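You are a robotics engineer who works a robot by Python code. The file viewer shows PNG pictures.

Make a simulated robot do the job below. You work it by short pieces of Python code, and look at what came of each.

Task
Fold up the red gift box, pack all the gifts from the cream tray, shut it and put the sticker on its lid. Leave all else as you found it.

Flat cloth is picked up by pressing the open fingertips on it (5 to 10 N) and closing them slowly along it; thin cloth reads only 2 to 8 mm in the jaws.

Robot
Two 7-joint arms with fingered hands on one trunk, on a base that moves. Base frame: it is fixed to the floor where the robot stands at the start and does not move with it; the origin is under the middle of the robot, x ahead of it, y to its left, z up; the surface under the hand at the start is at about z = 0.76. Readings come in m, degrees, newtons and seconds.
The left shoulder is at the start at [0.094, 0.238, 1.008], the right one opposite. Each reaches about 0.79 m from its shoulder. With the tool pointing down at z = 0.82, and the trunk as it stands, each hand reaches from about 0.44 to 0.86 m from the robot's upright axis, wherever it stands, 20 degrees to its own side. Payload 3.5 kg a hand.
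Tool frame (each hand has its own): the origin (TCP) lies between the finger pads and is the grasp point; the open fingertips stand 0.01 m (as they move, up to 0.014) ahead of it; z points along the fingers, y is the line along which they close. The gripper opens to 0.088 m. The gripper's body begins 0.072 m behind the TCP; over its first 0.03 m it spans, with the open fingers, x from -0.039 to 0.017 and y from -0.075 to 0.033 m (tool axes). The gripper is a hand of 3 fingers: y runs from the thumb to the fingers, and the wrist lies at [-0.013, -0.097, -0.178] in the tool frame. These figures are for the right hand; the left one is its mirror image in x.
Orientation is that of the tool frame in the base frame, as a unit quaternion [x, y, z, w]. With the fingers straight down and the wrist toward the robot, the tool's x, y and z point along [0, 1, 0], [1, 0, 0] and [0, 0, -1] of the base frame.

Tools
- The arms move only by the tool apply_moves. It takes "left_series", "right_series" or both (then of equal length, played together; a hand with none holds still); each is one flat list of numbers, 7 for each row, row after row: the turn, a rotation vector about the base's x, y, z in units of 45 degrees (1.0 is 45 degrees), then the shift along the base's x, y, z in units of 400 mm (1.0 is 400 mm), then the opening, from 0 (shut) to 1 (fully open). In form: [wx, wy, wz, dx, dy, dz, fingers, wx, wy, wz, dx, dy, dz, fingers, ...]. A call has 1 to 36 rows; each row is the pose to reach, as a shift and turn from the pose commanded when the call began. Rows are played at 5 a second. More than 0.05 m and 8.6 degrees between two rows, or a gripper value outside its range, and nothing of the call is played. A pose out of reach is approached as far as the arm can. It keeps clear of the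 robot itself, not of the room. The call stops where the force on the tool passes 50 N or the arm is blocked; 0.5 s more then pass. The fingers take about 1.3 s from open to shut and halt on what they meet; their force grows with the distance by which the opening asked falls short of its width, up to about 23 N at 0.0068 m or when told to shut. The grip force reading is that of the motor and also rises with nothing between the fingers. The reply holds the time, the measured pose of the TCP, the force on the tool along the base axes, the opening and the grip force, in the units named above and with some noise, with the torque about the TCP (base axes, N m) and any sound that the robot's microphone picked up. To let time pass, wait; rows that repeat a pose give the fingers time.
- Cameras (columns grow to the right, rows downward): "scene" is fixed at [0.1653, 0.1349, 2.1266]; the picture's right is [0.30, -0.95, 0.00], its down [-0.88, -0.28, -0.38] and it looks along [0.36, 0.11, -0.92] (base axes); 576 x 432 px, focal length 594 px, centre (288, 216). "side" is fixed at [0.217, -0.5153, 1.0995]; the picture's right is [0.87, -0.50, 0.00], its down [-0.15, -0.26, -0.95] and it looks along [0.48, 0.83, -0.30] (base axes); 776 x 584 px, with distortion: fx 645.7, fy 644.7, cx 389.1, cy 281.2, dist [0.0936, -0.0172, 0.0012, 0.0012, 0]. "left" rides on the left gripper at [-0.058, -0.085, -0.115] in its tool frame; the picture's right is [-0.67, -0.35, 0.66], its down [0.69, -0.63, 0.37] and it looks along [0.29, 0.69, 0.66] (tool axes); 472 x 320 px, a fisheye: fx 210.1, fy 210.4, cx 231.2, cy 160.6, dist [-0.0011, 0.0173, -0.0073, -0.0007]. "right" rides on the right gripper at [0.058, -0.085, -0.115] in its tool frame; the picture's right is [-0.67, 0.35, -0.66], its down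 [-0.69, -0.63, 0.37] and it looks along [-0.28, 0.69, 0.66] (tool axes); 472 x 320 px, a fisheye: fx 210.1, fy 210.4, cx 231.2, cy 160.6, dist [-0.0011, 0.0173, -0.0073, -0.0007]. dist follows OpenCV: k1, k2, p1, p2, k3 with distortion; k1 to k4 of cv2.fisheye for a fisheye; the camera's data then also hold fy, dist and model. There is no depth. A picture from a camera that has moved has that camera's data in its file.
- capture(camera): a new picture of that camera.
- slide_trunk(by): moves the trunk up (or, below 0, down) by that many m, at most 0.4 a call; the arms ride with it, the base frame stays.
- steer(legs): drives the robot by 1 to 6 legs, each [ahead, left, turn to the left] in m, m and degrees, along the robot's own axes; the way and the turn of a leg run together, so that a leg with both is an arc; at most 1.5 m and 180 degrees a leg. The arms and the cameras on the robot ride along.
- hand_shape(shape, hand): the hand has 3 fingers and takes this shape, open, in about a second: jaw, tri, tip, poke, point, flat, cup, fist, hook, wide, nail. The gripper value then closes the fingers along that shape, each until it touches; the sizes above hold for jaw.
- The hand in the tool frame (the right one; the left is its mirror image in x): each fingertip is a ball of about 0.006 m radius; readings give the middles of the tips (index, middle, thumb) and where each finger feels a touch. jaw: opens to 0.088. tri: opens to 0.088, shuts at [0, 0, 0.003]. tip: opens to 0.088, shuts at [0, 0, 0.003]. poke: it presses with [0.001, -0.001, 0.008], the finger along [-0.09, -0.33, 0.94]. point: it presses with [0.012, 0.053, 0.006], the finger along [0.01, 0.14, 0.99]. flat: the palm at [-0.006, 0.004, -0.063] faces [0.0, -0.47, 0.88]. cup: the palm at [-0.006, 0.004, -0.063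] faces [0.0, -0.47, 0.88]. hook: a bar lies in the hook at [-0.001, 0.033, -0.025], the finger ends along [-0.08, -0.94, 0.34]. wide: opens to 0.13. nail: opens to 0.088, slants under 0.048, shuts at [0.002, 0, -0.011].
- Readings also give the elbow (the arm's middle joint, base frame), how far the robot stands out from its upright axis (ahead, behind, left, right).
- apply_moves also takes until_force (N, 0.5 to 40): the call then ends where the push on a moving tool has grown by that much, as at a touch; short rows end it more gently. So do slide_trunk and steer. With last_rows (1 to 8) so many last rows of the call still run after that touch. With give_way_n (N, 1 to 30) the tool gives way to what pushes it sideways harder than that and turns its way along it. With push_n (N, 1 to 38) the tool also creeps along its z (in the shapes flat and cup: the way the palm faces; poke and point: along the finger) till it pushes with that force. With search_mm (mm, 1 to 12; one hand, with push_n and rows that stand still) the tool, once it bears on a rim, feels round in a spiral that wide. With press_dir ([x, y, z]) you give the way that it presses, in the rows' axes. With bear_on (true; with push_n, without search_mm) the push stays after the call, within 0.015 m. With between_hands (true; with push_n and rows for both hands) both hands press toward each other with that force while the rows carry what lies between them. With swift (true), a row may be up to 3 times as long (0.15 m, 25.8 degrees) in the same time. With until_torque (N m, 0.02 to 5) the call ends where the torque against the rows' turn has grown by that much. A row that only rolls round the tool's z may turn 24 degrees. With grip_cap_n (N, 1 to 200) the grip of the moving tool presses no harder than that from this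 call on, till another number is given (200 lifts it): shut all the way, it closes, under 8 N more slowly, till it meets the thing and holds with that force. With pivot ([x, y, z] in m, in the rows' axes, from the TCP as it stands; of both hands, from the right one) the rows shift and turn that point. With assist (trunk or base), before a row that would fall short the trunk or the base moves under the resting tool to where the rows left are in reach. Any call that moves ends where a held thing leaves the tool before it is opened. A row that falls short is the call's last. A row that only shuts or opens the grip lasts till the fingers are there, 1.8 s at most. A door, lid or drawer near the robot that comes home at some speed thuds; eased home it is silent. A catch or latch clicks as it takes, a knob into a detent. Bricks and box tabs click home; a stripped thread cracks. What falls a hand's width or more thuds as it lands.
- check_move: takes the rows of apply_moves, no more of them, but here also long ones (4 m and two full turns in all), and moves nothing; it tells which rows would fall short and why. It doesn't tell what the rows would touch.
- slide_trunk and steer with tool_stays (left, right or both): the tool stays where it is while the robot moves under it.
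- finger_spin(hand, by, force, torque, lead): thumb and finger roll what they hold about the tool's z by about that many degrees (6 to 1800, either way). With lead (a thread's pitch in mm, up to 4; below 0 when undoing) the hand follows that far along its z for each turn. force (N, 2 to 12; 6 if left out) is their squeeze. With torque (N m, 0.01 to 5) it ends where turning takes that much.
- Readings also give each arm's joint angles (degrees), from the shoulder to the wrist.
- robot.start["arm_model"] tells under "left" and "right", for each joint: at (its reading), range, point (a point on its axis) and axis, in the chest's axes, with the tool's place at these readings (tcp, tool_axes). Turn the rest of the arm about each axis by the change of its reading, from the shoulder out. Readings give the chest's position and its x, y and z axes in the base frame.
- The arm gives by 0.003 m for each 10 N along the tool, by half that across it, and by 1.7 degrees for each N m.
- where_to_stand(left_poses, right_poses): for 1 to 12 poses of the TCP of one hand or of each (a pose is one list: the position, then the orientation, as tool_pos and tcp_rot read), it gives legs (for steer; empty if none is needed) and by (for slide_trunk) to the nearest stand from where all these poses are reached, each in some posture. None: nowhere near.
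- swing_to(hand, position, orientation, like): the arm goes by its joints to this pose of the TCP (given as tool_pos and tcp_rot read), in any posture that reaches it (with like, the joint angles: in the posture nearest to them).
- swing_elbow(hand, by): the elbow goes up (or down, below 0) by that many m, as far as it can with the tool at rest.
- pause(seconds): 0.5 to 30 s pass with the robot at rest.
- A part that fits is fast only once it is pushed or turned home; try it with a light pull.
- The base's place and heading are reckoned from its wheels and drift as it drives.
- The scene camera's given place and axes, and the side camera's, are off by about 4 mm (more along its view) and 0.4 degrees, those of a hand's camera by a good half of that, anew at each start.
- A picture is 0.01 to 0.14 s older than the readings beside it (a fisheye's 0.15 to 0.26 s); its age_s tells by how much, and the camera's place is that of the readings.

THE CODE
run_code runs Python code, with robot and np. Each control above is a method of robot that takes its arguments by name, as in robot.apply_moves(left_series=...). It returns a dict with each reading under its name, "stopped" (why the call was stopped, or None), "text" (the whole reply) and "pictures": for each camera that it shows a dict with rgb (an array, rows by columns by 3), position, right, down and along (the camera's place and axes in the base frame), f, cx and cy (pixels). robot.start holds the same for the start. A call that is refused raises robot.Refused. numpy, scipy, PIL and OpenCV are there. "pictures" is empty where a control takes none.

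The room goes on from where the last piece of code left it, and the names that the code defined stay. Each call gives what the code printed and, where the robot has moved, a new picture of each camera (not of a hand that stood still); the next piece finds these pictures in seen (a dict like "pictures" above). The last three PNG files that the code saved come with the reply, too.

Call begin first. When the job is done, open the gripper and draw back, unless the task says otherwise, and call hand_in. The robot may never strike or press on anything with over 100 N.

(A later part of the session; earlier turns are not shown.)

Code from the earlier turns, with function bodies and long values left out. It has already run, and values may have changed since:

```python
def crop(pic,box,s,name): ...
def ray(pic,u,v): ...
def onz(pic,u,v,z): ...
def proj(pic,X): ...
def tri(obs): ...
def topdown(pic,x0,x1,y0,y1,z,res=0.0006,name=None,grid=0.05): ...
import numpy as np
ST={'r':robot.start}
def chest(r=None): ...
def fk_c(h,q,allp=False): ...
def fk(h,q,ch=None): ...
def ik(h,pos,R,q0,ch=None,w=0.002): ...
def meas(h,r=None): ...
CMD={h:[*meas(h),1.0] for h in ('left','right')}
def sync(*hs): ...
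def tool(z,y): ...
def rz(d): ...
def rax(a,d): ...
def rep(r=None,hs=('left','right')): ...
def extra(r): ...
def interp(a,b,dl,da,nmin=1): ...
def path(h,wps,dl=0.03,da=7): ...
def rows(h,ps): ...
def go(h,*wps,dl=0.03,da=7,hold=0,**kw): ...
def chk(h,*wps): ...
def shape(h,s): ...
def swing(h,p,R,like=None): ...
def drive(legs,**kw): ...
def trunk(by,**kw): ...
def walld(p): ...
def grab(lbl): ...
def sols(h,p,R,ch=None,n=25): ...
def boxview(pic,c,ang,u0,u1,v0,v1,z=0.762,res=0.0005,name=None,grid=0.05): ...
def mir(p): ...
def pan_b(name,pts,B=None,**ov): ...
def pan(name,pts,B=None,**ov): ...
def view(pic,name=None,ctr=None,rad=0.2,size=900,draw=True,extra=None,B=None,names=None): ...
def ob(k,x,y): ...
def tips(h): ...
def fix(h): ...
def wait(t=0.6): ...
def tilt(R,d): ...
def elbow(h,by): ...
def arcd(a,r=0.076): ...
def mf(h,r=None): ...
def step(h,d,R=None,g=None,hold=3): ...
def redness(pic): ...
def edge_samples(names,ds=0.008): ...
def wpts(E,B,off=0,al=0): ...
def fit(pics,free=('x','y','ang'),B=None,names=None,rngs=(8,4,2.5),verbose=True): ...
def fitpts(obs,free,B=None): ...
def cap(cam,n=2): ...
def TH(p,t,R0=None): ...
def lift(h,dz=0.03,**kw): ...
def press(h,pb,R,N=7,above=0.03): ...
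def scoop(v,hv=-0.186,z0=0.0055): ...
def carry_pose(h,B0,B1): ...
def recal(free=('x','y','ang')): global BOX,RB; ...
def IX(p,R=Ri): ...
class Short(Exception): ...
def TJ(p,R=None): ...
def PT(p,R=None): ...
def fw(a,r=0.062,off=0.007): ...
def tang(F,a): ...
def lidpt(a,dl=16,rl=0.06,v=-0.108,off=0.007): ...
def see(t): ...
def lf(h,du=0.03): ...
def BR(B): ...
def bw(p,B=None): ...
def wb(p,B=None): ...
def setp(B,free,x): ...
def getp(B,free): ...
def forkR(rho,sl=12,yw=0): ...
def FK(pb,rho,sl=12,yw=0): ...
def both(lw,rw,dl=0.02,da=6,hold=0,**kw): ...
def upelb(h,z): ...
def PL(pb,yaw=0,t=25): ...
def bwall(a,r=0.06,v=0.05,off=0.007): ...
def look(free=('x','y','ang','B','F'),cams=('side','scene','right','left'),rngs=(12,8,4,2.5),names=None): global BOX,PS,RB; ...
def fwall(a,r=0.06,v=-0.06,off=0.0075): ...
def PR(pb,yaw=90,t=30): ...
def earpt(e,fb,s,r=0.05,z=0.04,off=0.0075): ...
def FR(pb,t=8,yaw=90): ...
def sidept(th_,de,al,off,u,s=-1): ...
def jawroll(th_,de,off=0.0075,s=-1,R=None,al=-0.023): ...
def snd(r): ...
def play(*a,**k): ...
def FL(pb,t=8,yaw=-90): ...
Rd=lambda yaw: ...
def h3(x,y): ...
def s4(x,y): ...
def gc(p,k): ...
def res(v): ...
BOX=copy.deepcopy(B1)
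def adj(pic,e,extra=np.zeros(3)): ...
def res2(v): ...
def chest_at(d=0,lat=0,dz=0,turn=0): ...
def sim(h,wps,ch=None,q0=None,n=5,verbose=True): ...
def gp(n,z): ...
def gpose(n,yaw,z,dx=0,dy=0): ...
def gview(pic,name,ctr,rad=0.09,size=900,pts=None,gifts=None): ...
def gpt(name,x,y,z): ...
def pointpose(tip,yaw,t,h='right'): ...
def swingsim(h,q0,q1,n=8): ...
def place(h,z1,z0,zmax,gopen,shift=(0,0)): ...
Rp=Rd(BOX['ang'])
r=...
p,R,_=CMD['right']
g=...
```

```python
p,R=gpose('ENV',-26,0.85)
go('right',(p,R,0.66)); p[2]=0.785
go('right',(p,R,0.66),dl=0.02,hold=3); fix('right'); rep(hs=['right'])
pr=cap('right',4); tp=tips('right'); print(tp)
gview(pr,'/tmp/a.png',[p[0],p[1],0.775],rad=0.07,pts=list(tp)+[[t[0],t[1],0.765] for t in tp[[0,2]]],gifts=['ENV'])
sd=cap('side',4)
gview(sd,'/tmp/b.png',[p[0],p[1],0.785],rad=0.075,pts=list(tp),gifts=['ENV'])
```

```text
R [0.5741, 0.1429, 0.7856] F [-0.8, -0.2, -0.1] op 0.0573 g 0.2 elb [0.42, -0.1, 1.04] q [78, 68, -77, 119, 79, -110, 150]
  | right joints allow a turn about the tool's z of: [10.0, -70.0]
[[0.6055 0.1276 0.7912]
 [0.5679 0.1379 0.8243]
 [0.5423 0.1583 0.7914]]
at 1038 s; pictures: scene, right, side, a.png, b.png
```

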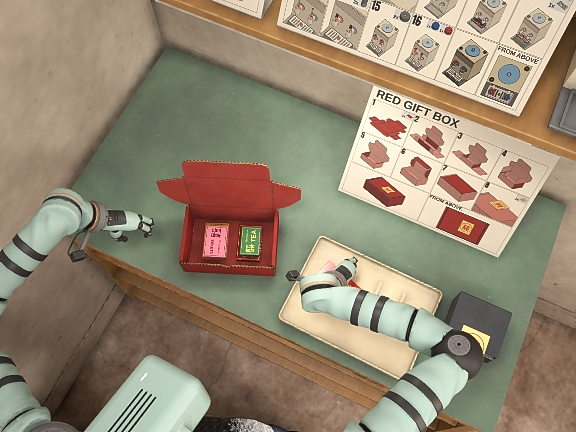

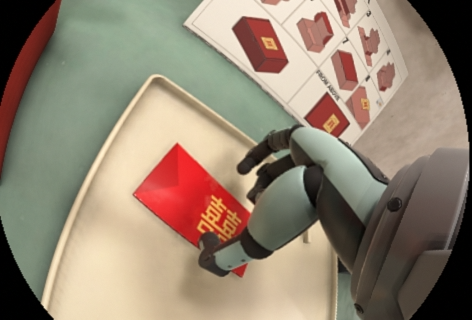

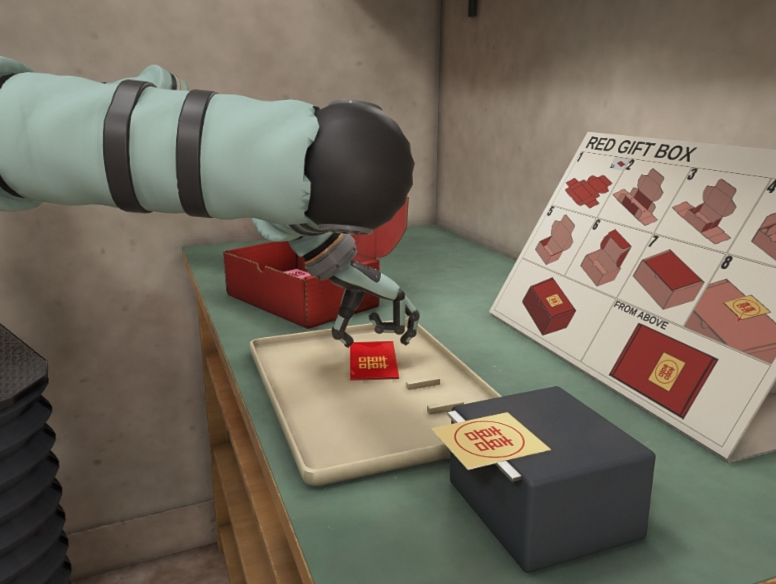

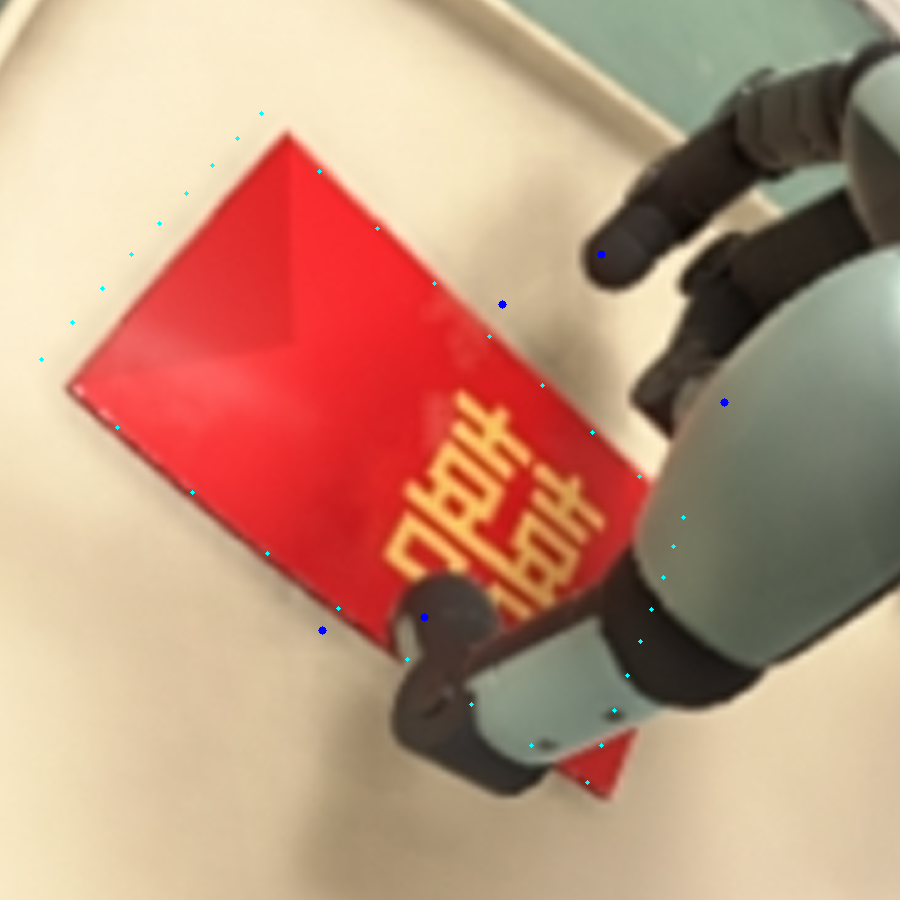

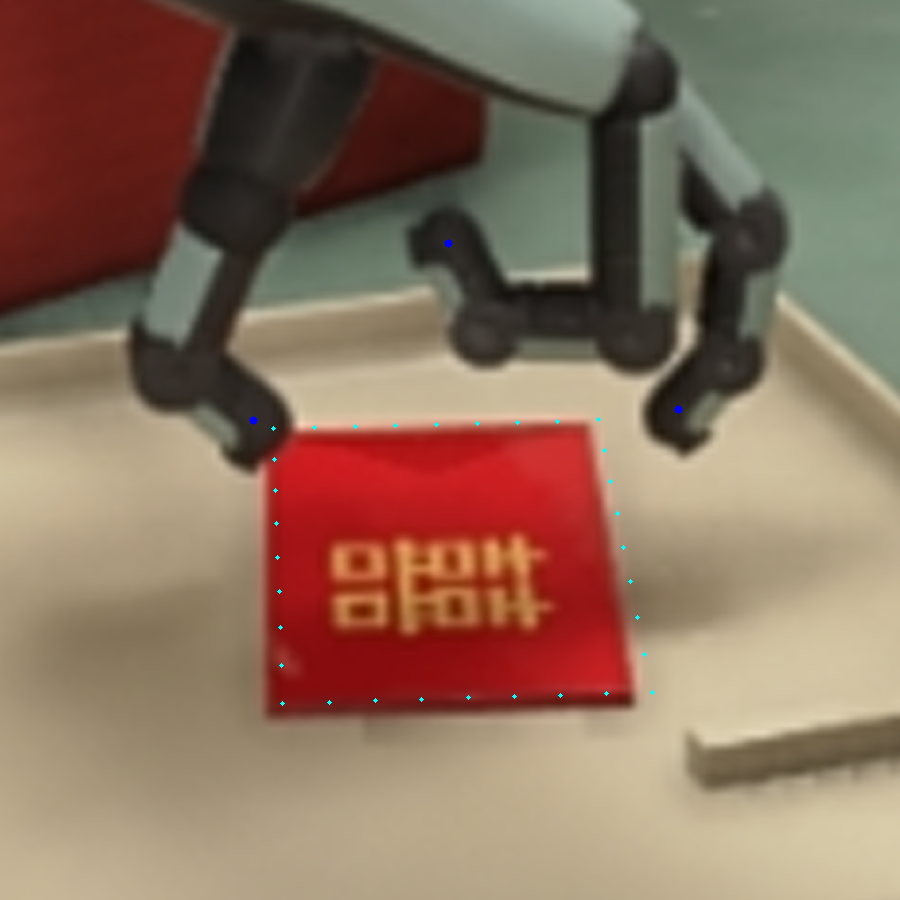

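```python
p,R,g=CMD['right']; p=p+R@np.array([-0.005,0,0])
go('right',(p-np.array([0,0,0.008]),R,g),hold=1)
r=go('right',(p-np.array([0,0,0.026]),R,g),dl=0.002,until_force=2); rep(hs=['right']); print(tips('right'))
sync('right'); CMD['right'][2]=g; p,R,_=CMD['right']
r=go('right',(p,R,g),hold=4,push_n=3); rep(hs=['right']); print(tips('right'))
pr=cap('right',4); tp=tips('right')
gview(pr,'/tmp/a.png',[p[0],p[1],0.775],rad=0.07,pts=list(tp))
sd=cap('side',4)
gview(sd,'/tmp/b.png',[p[0],p[1],0.775],rad=0.06,pts=list(tp))
```

```text
STOPPED: stopped in row 6 (right hand): the force on the tool changed by as much as was asked; the commanded pose now lies on the row's line, as far along as the tool got
R [0.5711, 0.139, 0.7689] F [-0.1, 0.4, -0.3] op 0.0573 g 0.1 elb [0.42, -0.1, 1.03] q [76, 68, -77, 118, 76, -108, 150]
  | right joints allow a turn about the tool's z of: [10.0, -70.0]
  | stopped in row 6 (right hand): the force on the tool changed by as much as was asked; the commanded pose now lies on the row's line, as far along as the tool got
[[0.6026 0.1237 0.7743]
 [0.5651 0.1338 0.8076]
 [0.5393 0.1544 0.7749]]
R [0.5729, 0.1393, 0.7683] F [0.5, -0.4, 4.2] op 0.0577 g 0.1 elb [0.42, -0.1, 1.04] q [76, 68, -77, 118, 76, -108, 149]
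  | left_mean force: [0.26, -0.08, -0.11]
  | right_mean force: [0.05, -0.16, 1.74]
  | right_touch: [-, -, [-0.0004, -0.0339, 0.0005]]
  | right joints allow a turn about the tool's z of: [10.0, -70.0]
[[0.6044 0.124  0.7737]
 [0.567  0.1341 0.807 ]
 [0.5411 0.1547 0.7743]]
at 1041 s; pictures: scene, right, side, a.png, b.png
```

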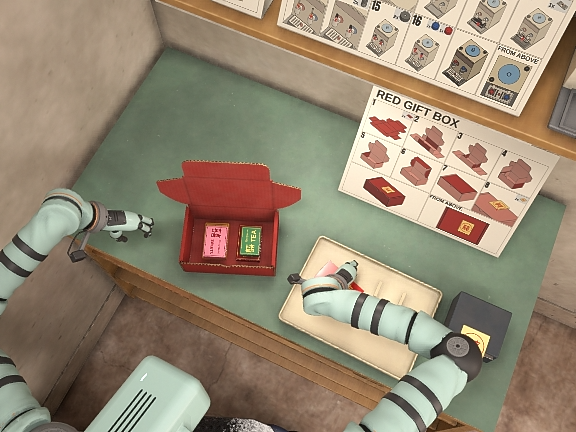

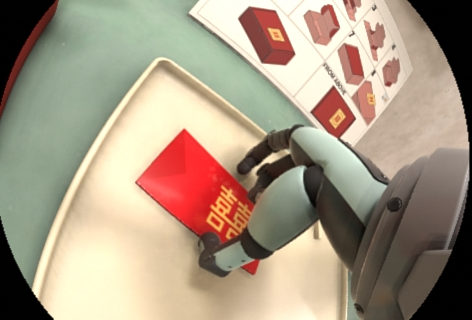

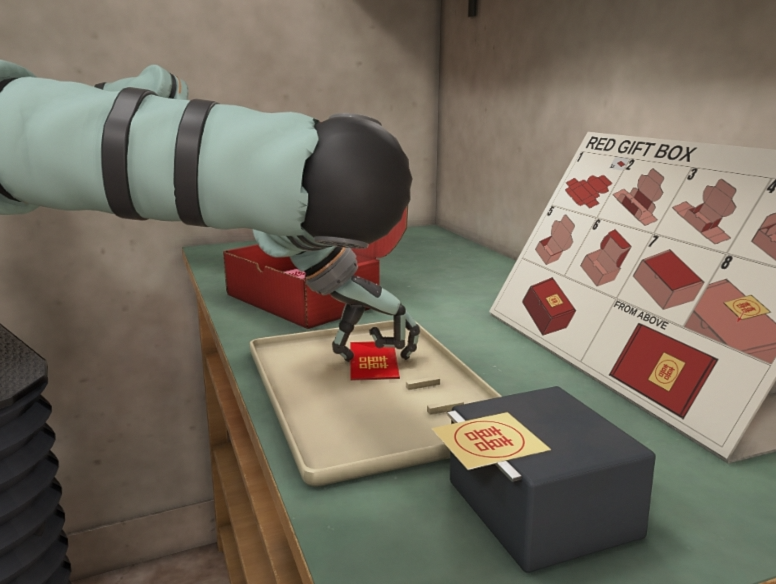

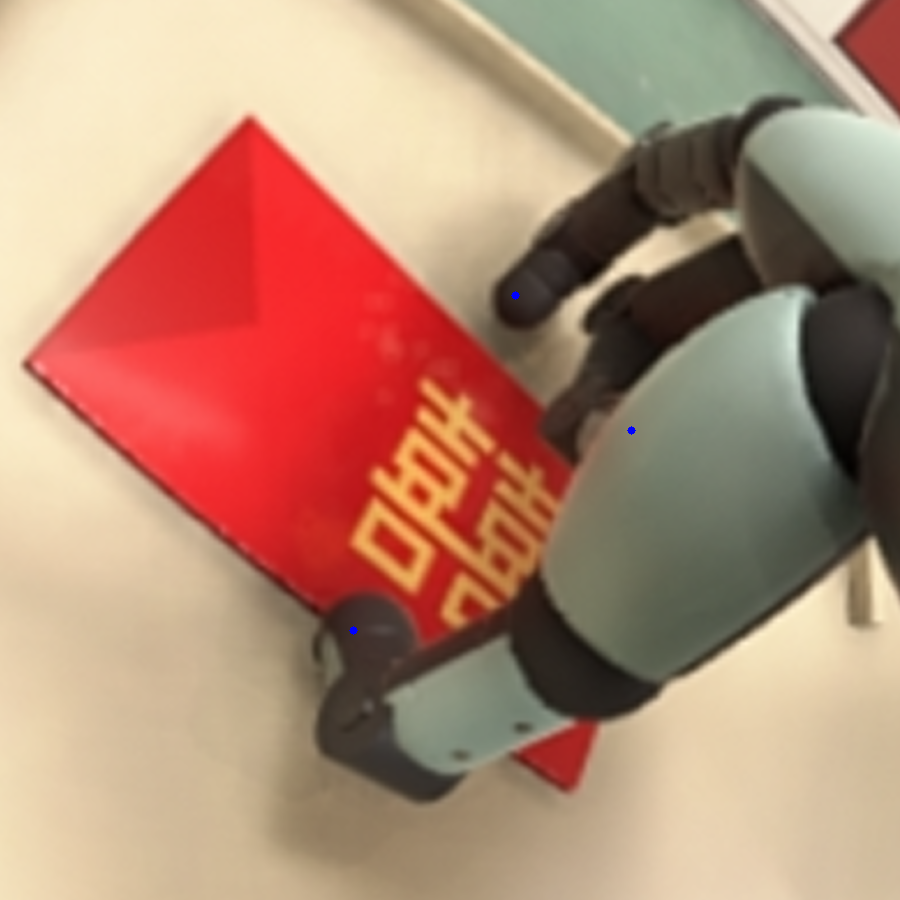

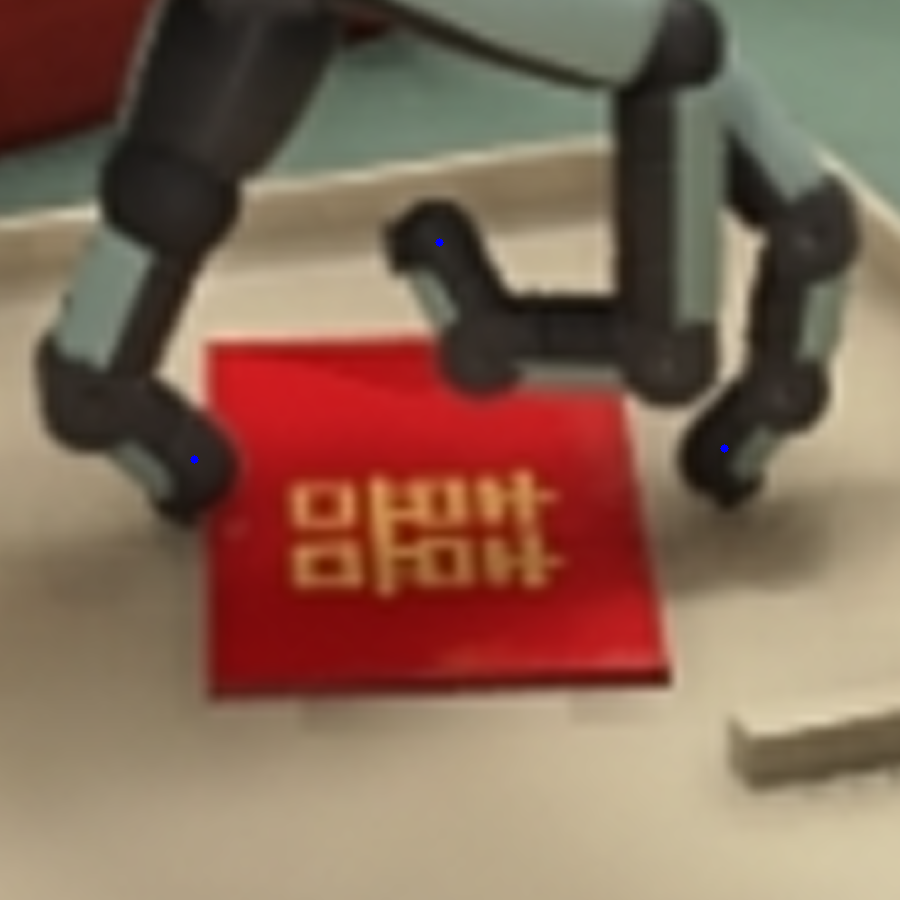

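```python
sync('right'); CMD['right'][2]=g; p,R,_=CMD['right']
go('right',(p+np.array([0,0,0.004]),R,g),hold=1)
p=p+R@np.array([0,-0.0045,0])
go('right',(p+np.array([0,0,0.004]),R,g),hold=2)
r=go('right',(p-np.array([0,0,0.008]),R,g),dl=0.001,until_force=2); rep(hs=['right']); print(tips('right'))
p,R,_=CMD['right']; sync('right'); CMD['right'][2]=g; p,R,_=CMD['right']
r=go('right',(p,R,g),hold=6,push_n=4); rep(hs=['right']); print(tips('right'))
sd=cap('side',4); tp=tips('right')
gview(sd,'/tmp/b.png',[p[0],p[1],0.775],rad=0.06,pts=list(tp))
```

```text
STOPPED: stopped in row 5 (right hand): the force on the tool changed by as much as was asked; the commanded pose now lies on the row's line, as far along as the tool got
R [0.5665, 0.1412, 0.7675] F [0.7, 0.8, 0.1] op 0.0579 g 0.0 elb [0.42, -0.1, 1.03] q [76, 68, -78, 119, 76, -109, 151]
  | right_touch: [-, -, [-0.0028, -0.0338, 0.0026]]
  | right joints allow a turn about the tool's z of: [10.0, -70.0]
  | stopped in row 5 (right hand): the force on the tool changed by as much as was asked; the commanded pose now lies on the row's line, as far along as the tool got
[[0.5979 0.1258 0.7729]
 [0.5605 0.1361 0.8062]
 [0.5353 0.1563 0.7723]]
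R [0.5668, 0.1415, 0.7673] F [-0.3, 1.1, 6.8] op 0.0583 g 0.0 elb [0.42, -0.1, 1.03] q [76, 68, -78, 119, 76, -109, 151]
  | left_mean force: [-0.06, 0.02, -0.19]
  | right_mean force: [0.21, 0.07, 3.29]
  | right_touch: [[0.0018, 0.0349, 0.0029], -, [-0.004, -0.0344, 0.0017]]
  | right joints allow a turn about the tool's z of: [10.0, -70.0]
[[0.5977 0.1268 0.7728]
 [0.5607 0.1364 0.806 ]
 [0.5339 0.157  0.7733]]
at 1046 s; pictures: scene, right, side, b.png
```

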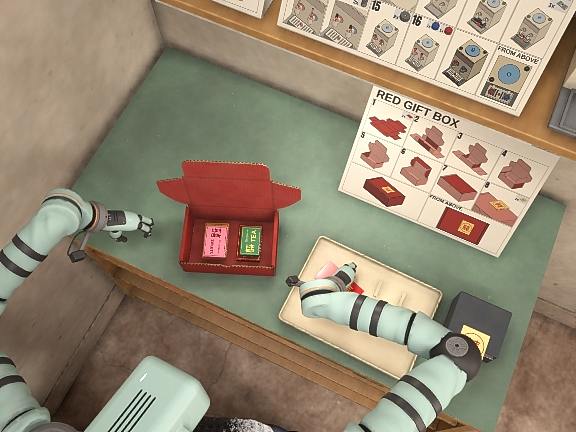

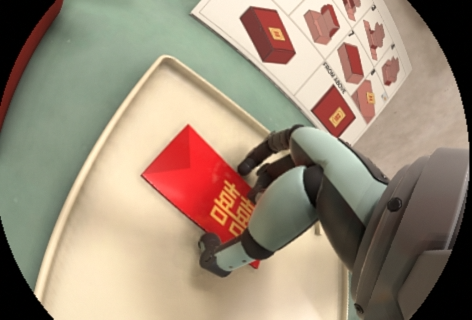

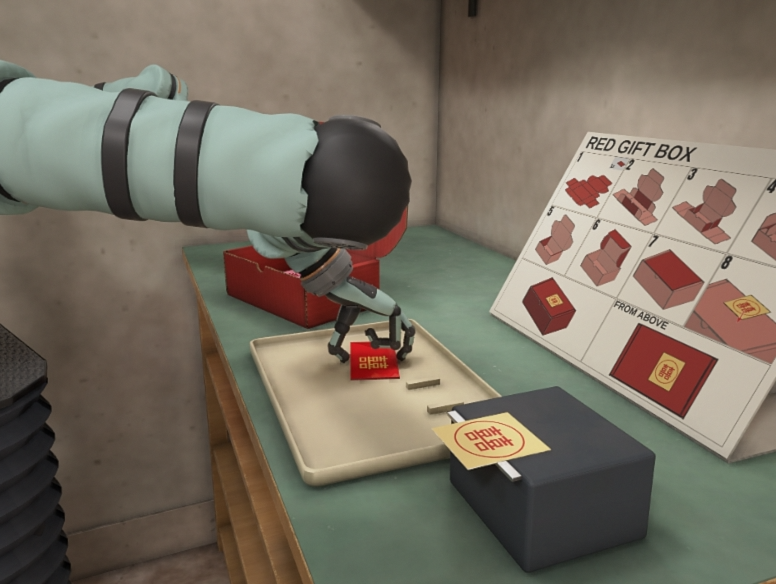

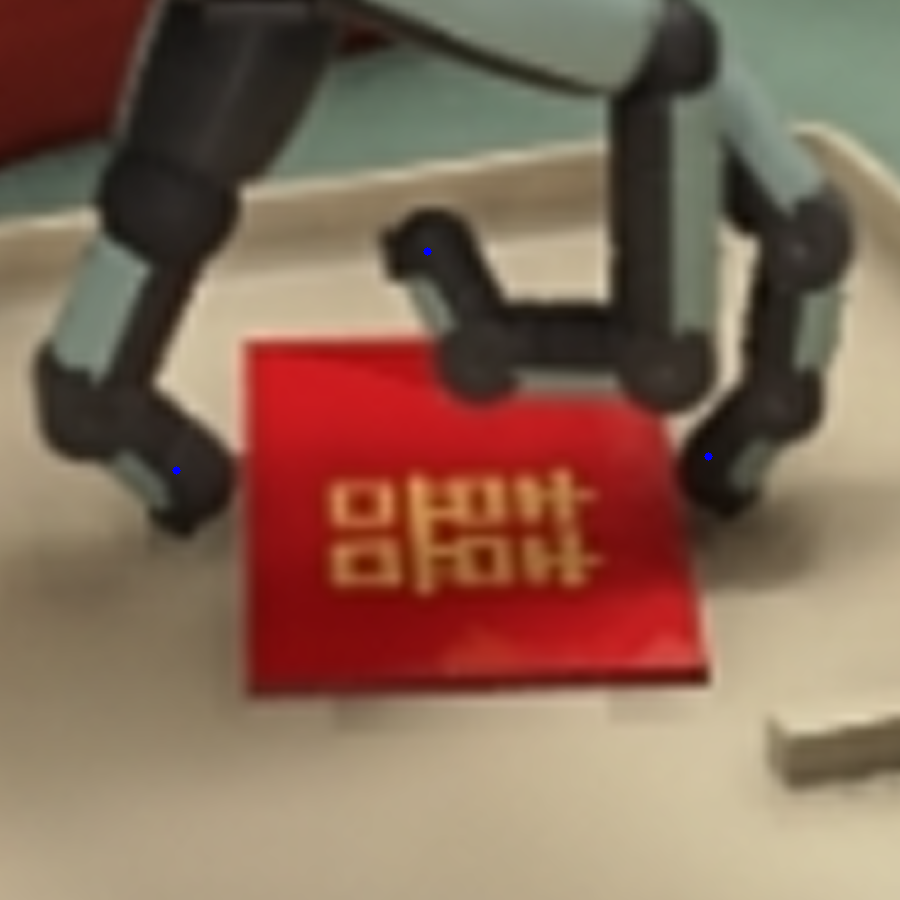

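```python
def pressg(h,g,N=3,hold=6,**kw):
    sync(h); p,R,_=CMD[h]
    r=go(h,(p,R,g),hold=hold,push_n=N,**kw); CMD[h][2]=g
    print('g',g,'z',meas(h)[0][2],'op',r[h+'_opening'],'grip',r[h+'_finger_force'],'F',mf(h),'tips',np.array(r[h+'_fingertips'])[[0,2]].ravel(),r.get(h+'_touch'), r['stopped'])
    return r
for g in (0.62,0.58):
    pressg('right',g,3,hold=4,grip_cap_n=5); pressg('right',g,3,hold=6)
sd=cap('side',4); tp=tips('right')
gview(sd,'/tmp/b.png',[p[0],p[1],0.775],rad=0.06,pts=list(tp))
```

```text
g 0.62 z 0.7671 op 0.0564 grip 4.4 F [ 0.   -0.1   3.25] tips [-0.0002  0.0308 -0.0055  0.0005 -0.0306 -0.0068] [[0.0, 0.0288, -0.001], None, [-0.0009, -0.0296, -0.0008]] None
g 0.62 z 0.767 op 0.0557 grip 4.2 F [0.49 0.28 2.79] tips [ 0.0004  0.0295 -0.0066  0.0005 -0.0306 -0.0068] [[-0.0004, 0.0287, -0.0014], None, [-0.0013, -0.0295, -0.0012]] None
g 0.58 z 0.767 op 0.0557 grip 5.4 F [ 0.85 -0.16  2.76] tips [ 0.0004  0.0295 -0.0066  0.0005 -0.0306 -0.0068] [[-0.0006, 0.0291, -0.0007], None, [-0.0015, -0.0285, -0.0014]] None
g 0.58 z 0.767 op 0.0557 grip 5.5 F [0.36 0.01 2.82] tips [ 0.0004  0.0295 -0.0066  0.0005 -0.0306 -0.0068] [[-0.0014, 0.0283, -0.0009], None, [-0.0012, -0.0286, -0.0011]] None
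at 1052 s; pictures: scene, side, b.png
```

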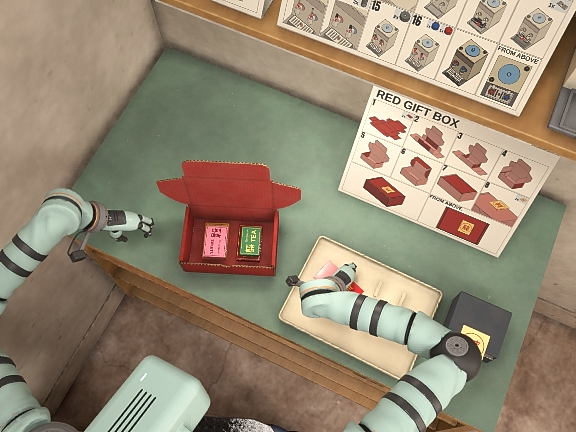

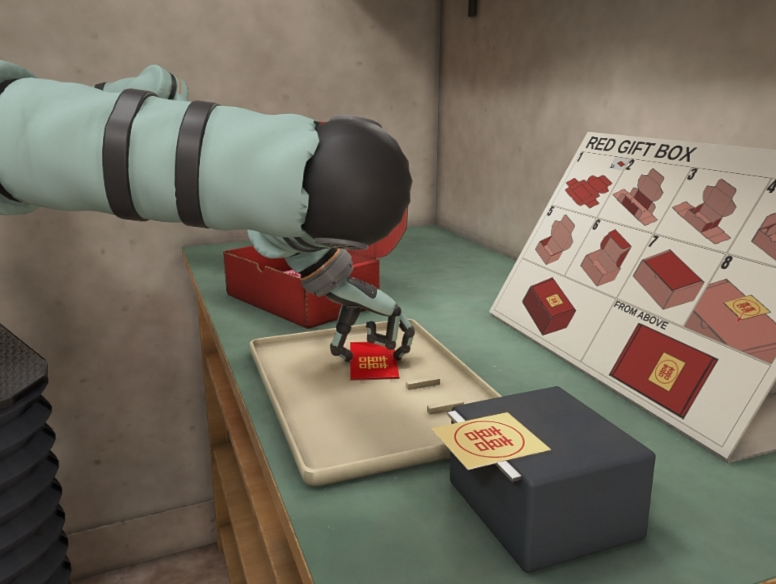

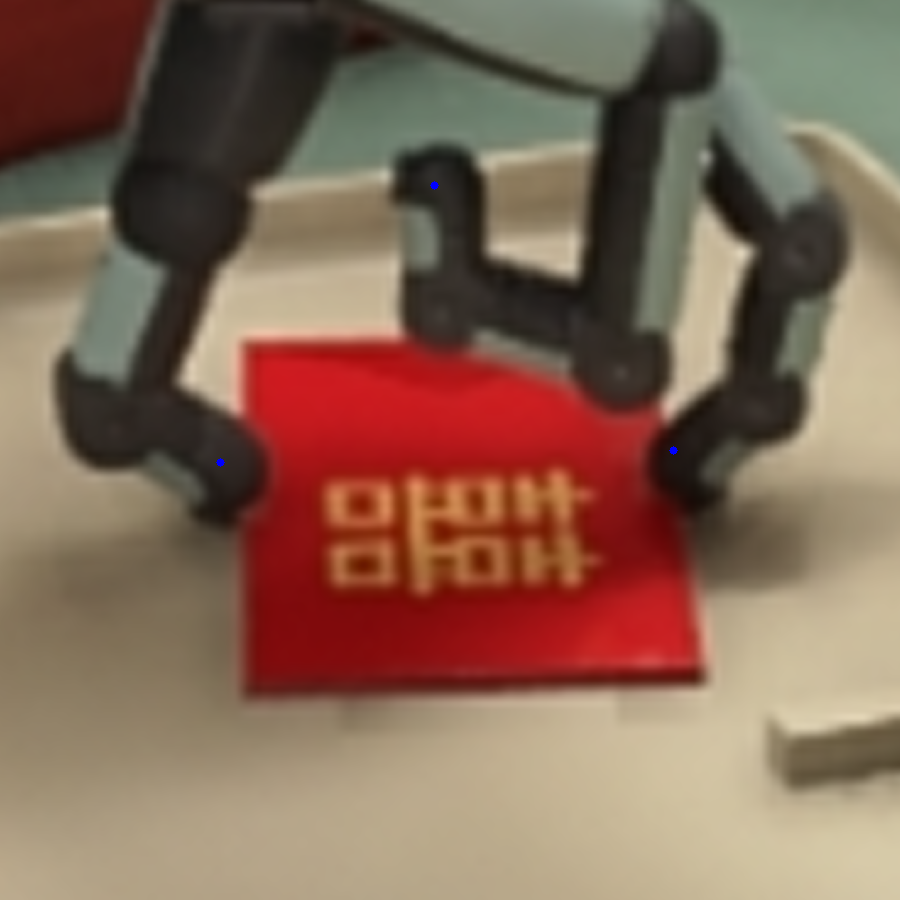

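```python
pressg('right',0.0,3,hold=5,grip_cap_n=5)
sync('right'); p,R,_=CMD['right']
r=go('right',(p+np.array([0,0,0.008]),R,0.0),dl=0.002,hold=3); rep(hs=['right']); print(np.array(r['right_fingertips']))
sd=cap('side',4); tp=tips('right')
gview(sd,'/tmp/b.png',[p[0],p[1],0.775],rad=0.06,pts=list(tp))
```

```text
g 0.0 z 0.767 op 0.0557 grip 5.3 F [0.38 0.01 2.98] tips [ 0.0004  0.0295 -0.0066  0.0005 -0.0306 -0.0068] [[-0.0011, 0.0287, -0.0009], None, [-0.0005, -0.0294, -0.0016]] None
R [0.5672, 0.14, 0.7746] F [-0.1, 0.1, -0.4] op 0.0561 g 5.1 elb [0.42, -0.1, 1.03] q [76, 68, -77, 119, 78, -109, 151]
  | left_mean force: [-0.39, 0.03, 0.19]
  | right_mean force: [-0.23, -0.06, -0.36]
  | right_touch: [[-0.0039, 0.0298, 0.0], -, [-0.0034, -0.0296, 0.0003]]
  | right joints allow a turn about the tool's z of: [10.0, -70.0]
[[ 0.0004  0.0295 -0.0066]
 [-0.0069 -0.0021 -0.0479]
 [ 0.0005 -0.0306 -0.0068]]
at 1055 s; pictures: scene, right, side, b.png
```

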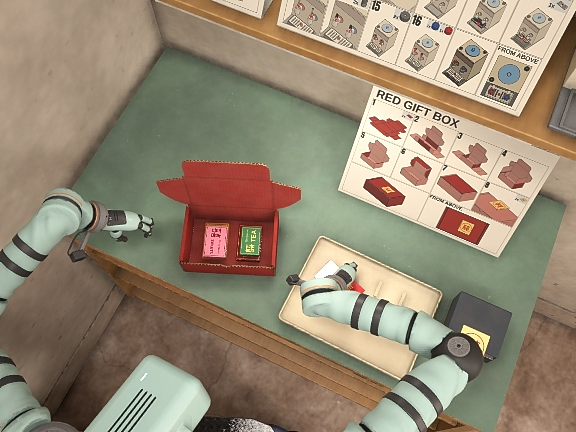

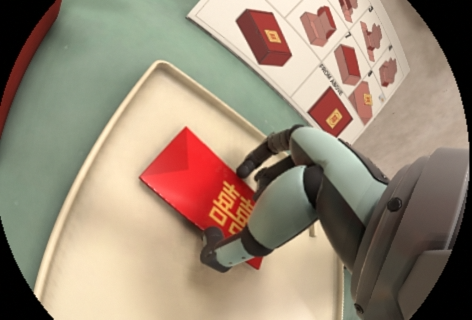

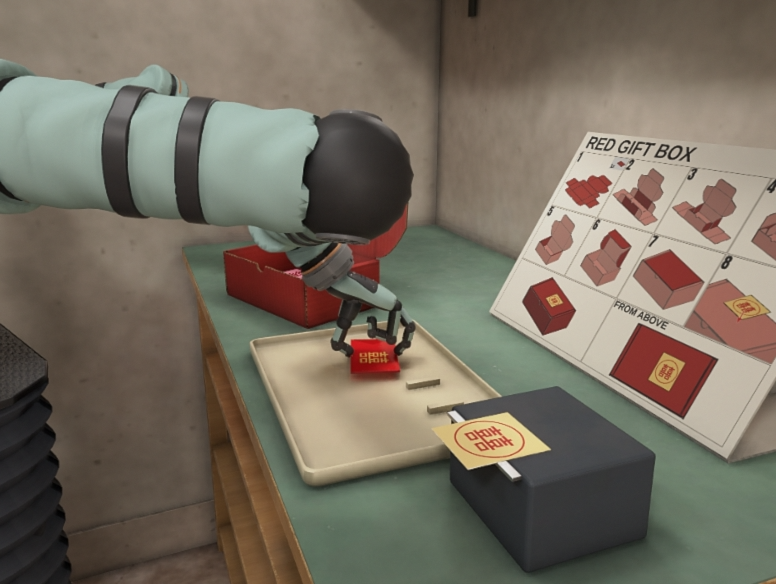

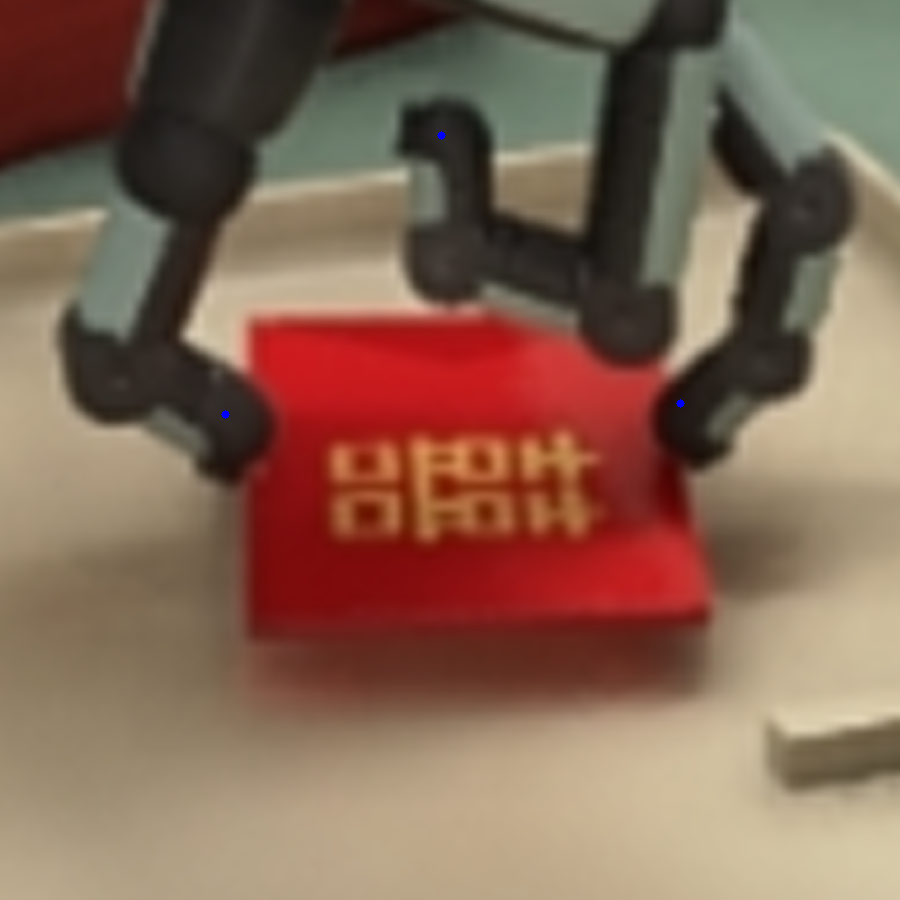

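```python
p,R,_=CMD['right']
r=go('right',(p+np.array([0,0,0.02]),R,0.0),dl=0.004,hold=2)
r=go('right',(p+np.array([0,0.01,0.02]),Rd(5),0.0),dl=0.004,da=2,hold=3); rep(hs=['right'])
sd=cap('side',4); tp=tips('right')
gview(sd,'/tmp/b.png',CMD['right'][0],rad=0.07,pts=list(tp))
```

```text
R [0.5674, 0.1522, 0.7938] F [-0.8, 0.5, -0.1] op 0.0561 g 5.6 elb [0.39, -0.14, 1.05] q [72, 77, -72, 124, 64, -82, 110]
  | left_mean force: [-0.09, 0.41, -0.39]
  | right_mean force: [-0.22, -0.1, 0.19]
  | right_touch: [[-0.0044, 0.0297, -0.0004], -, [-0.003, -0.029, 0.0006]]
  | right joints allow a turn about the tool's z of: [40.0, -50.0]
at 1060 s; pictures: scene, right, side, b.png
```

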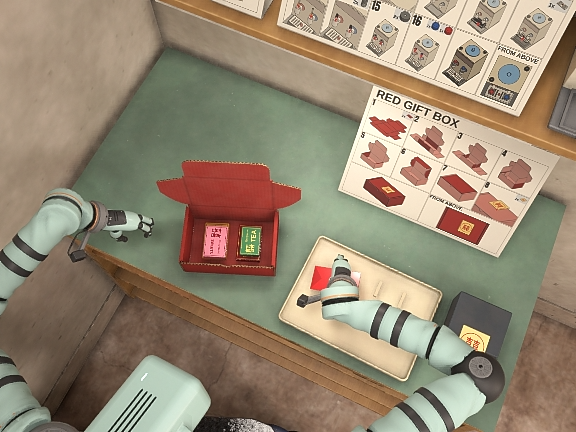

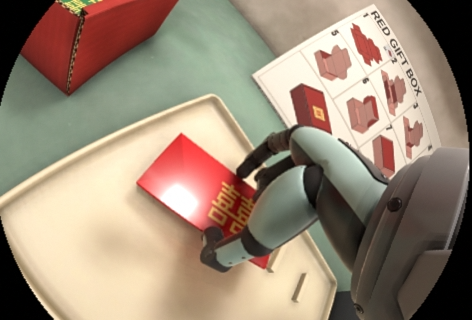

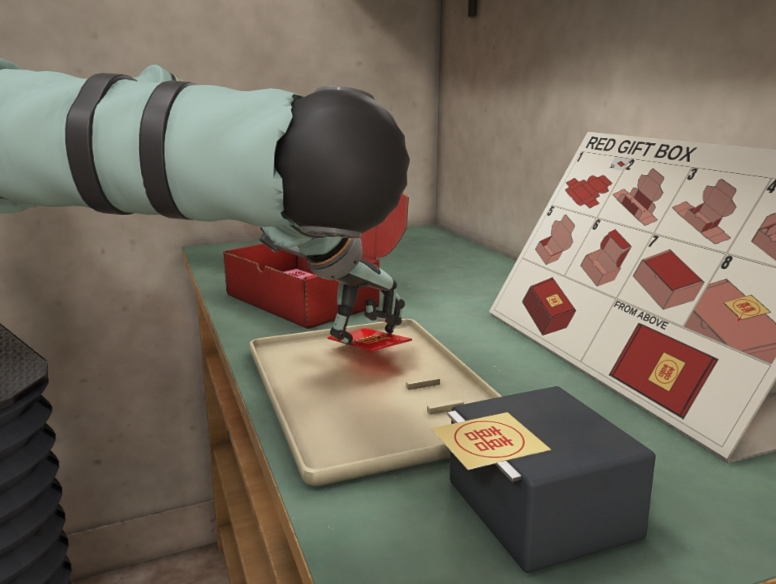

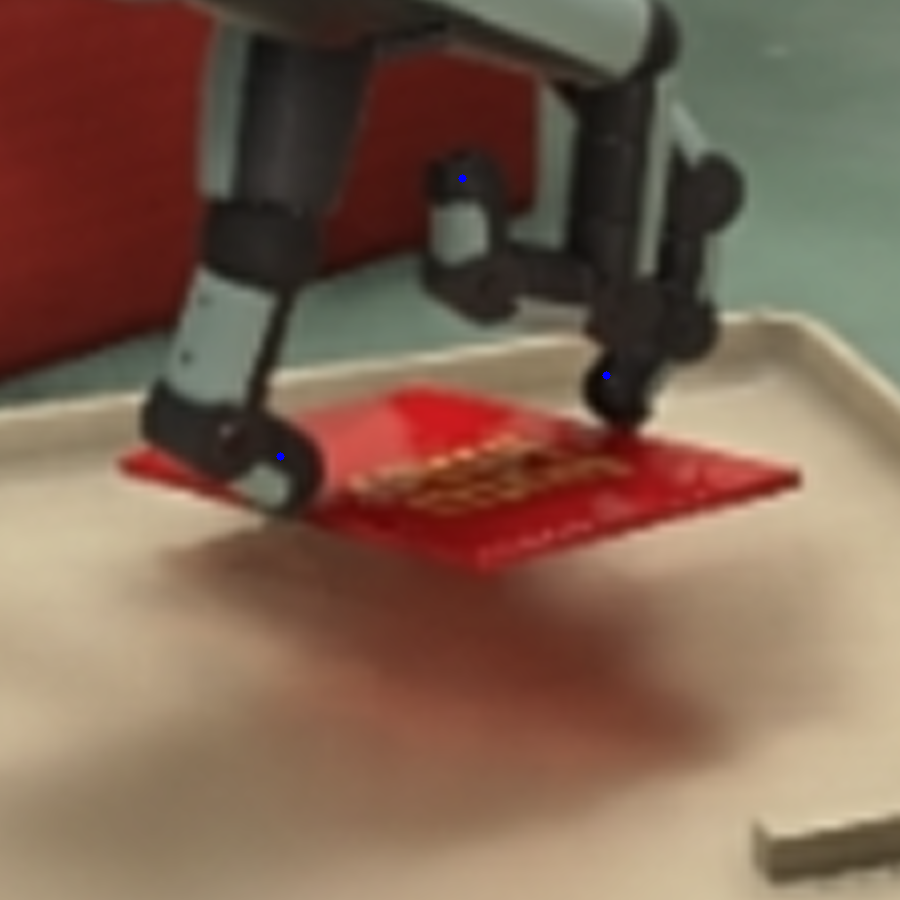

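```python
Rp=Rd(BOX['ang'])
r=go('right',(np.array([0.57,0.17,0.83]),Rd(10),0.0),(np.array([0.575,0.23,0.872]),Rp,0.0),(bw([-0.002,-0.003,0.112]),Rp,0.0),dl=0.014,da=3,hold=1); rep(hs=['right'])
sd=cap('side',1); tp=tips('right')
gview(sd,'/tmp/b.png',CMD['right'][0],rad=0.1,pts=list(tp))
```

```text
STOPPED: stopped in row 15 (right hand): the held thing left the tool; the commanded pose is now the measured one
R [0.5788, 0.2899, 0.8707] F [0.2, 0.1, -0.3] op 0.0447 g 0.1 elb [0.45, -0.03, 1.07] q [90, 58, -71, 113, 80, -94, 109]
  | right joints allow a turn about the tool's z of: [50.0, -150.0]
  | stopped in row 15 (right hand): the held thing left the tool; the commanded pose is now the measured one
at 1063 s; pictures: scene, right, side, b.png
```

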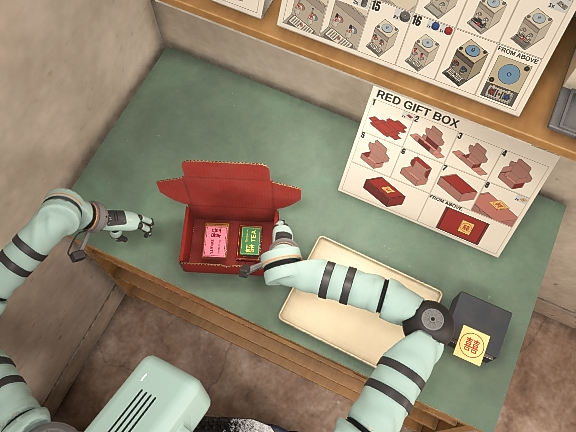

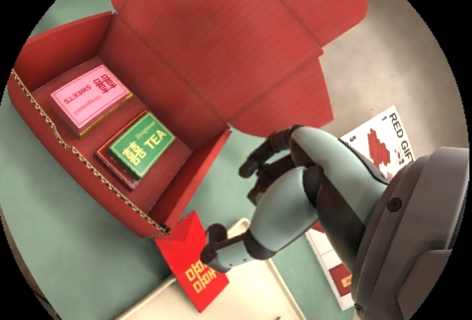

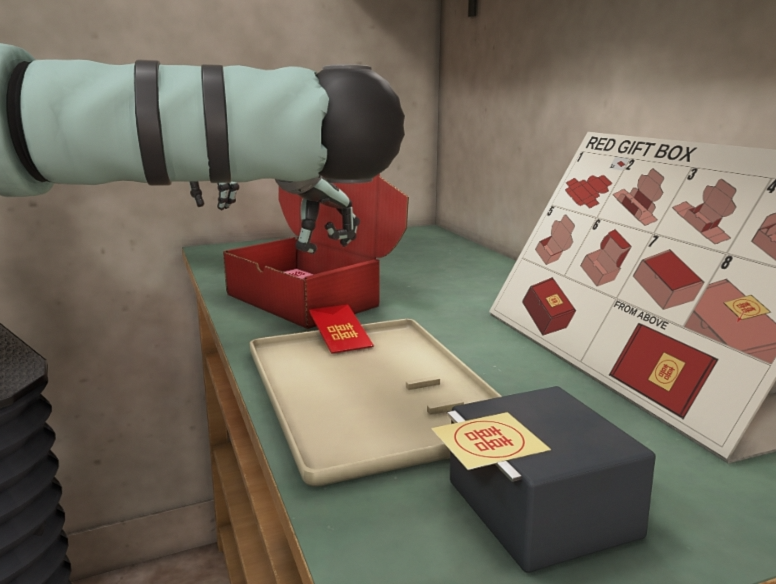

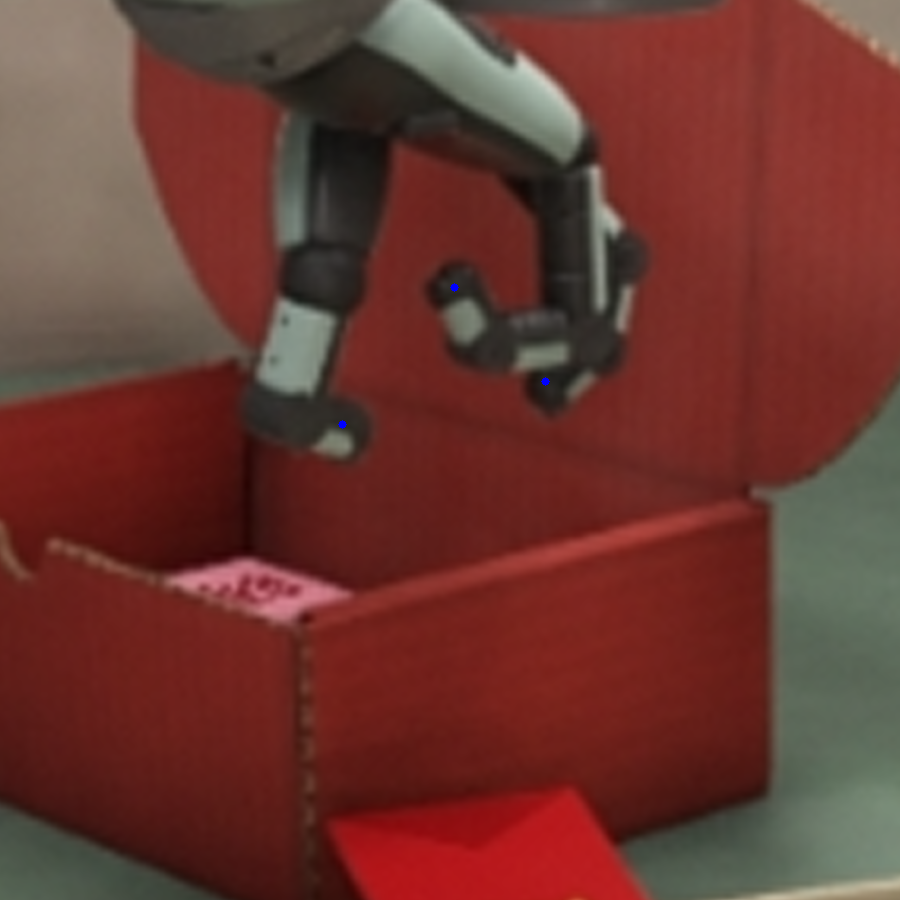

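```python
sync('right')
go('right',(np.array([0.57,0.20,0.87]),Rd(14),0.8),dl=0.03)
shape('right','jaw'); sync('right')
go('right',(np.array([0.58,0.17,0.85]),Rd(20),1.0),hold=3); rep(hs=['right'])
E1=cap('right',4); sd=cap('side',4)
gview(E1,'/tmp/a.png',[0.56,0.235,0.78],rad=0.09)
gview(sd,'/tmp/b.png',[0.56,0.235,0.78],rad=0.09)
look(('x','y','ang'))
```

```text
R [0.5792, 0.172, 0.8509] F [0.0, 0.0, 0.0] op 0.0805 g 0.0 elb [0.39, -0.14, 1.08] q [77, 80, -67, 122, 74, -74, 87]
  | left_mean force: [-0.29, 0.01, -0.21]
  | right_mean force: [-0.09, -0.15, -0.35]
  | right joints allow a turn about the tool's z of: [60.0, -130.0]
fit {'x': 584.6, 'y': 414.4, 'ang': 14.3} n [167, 275, 91, 157] med 0.57
at 1070 s; pictures: scene, right, side, a.png, b.png
```

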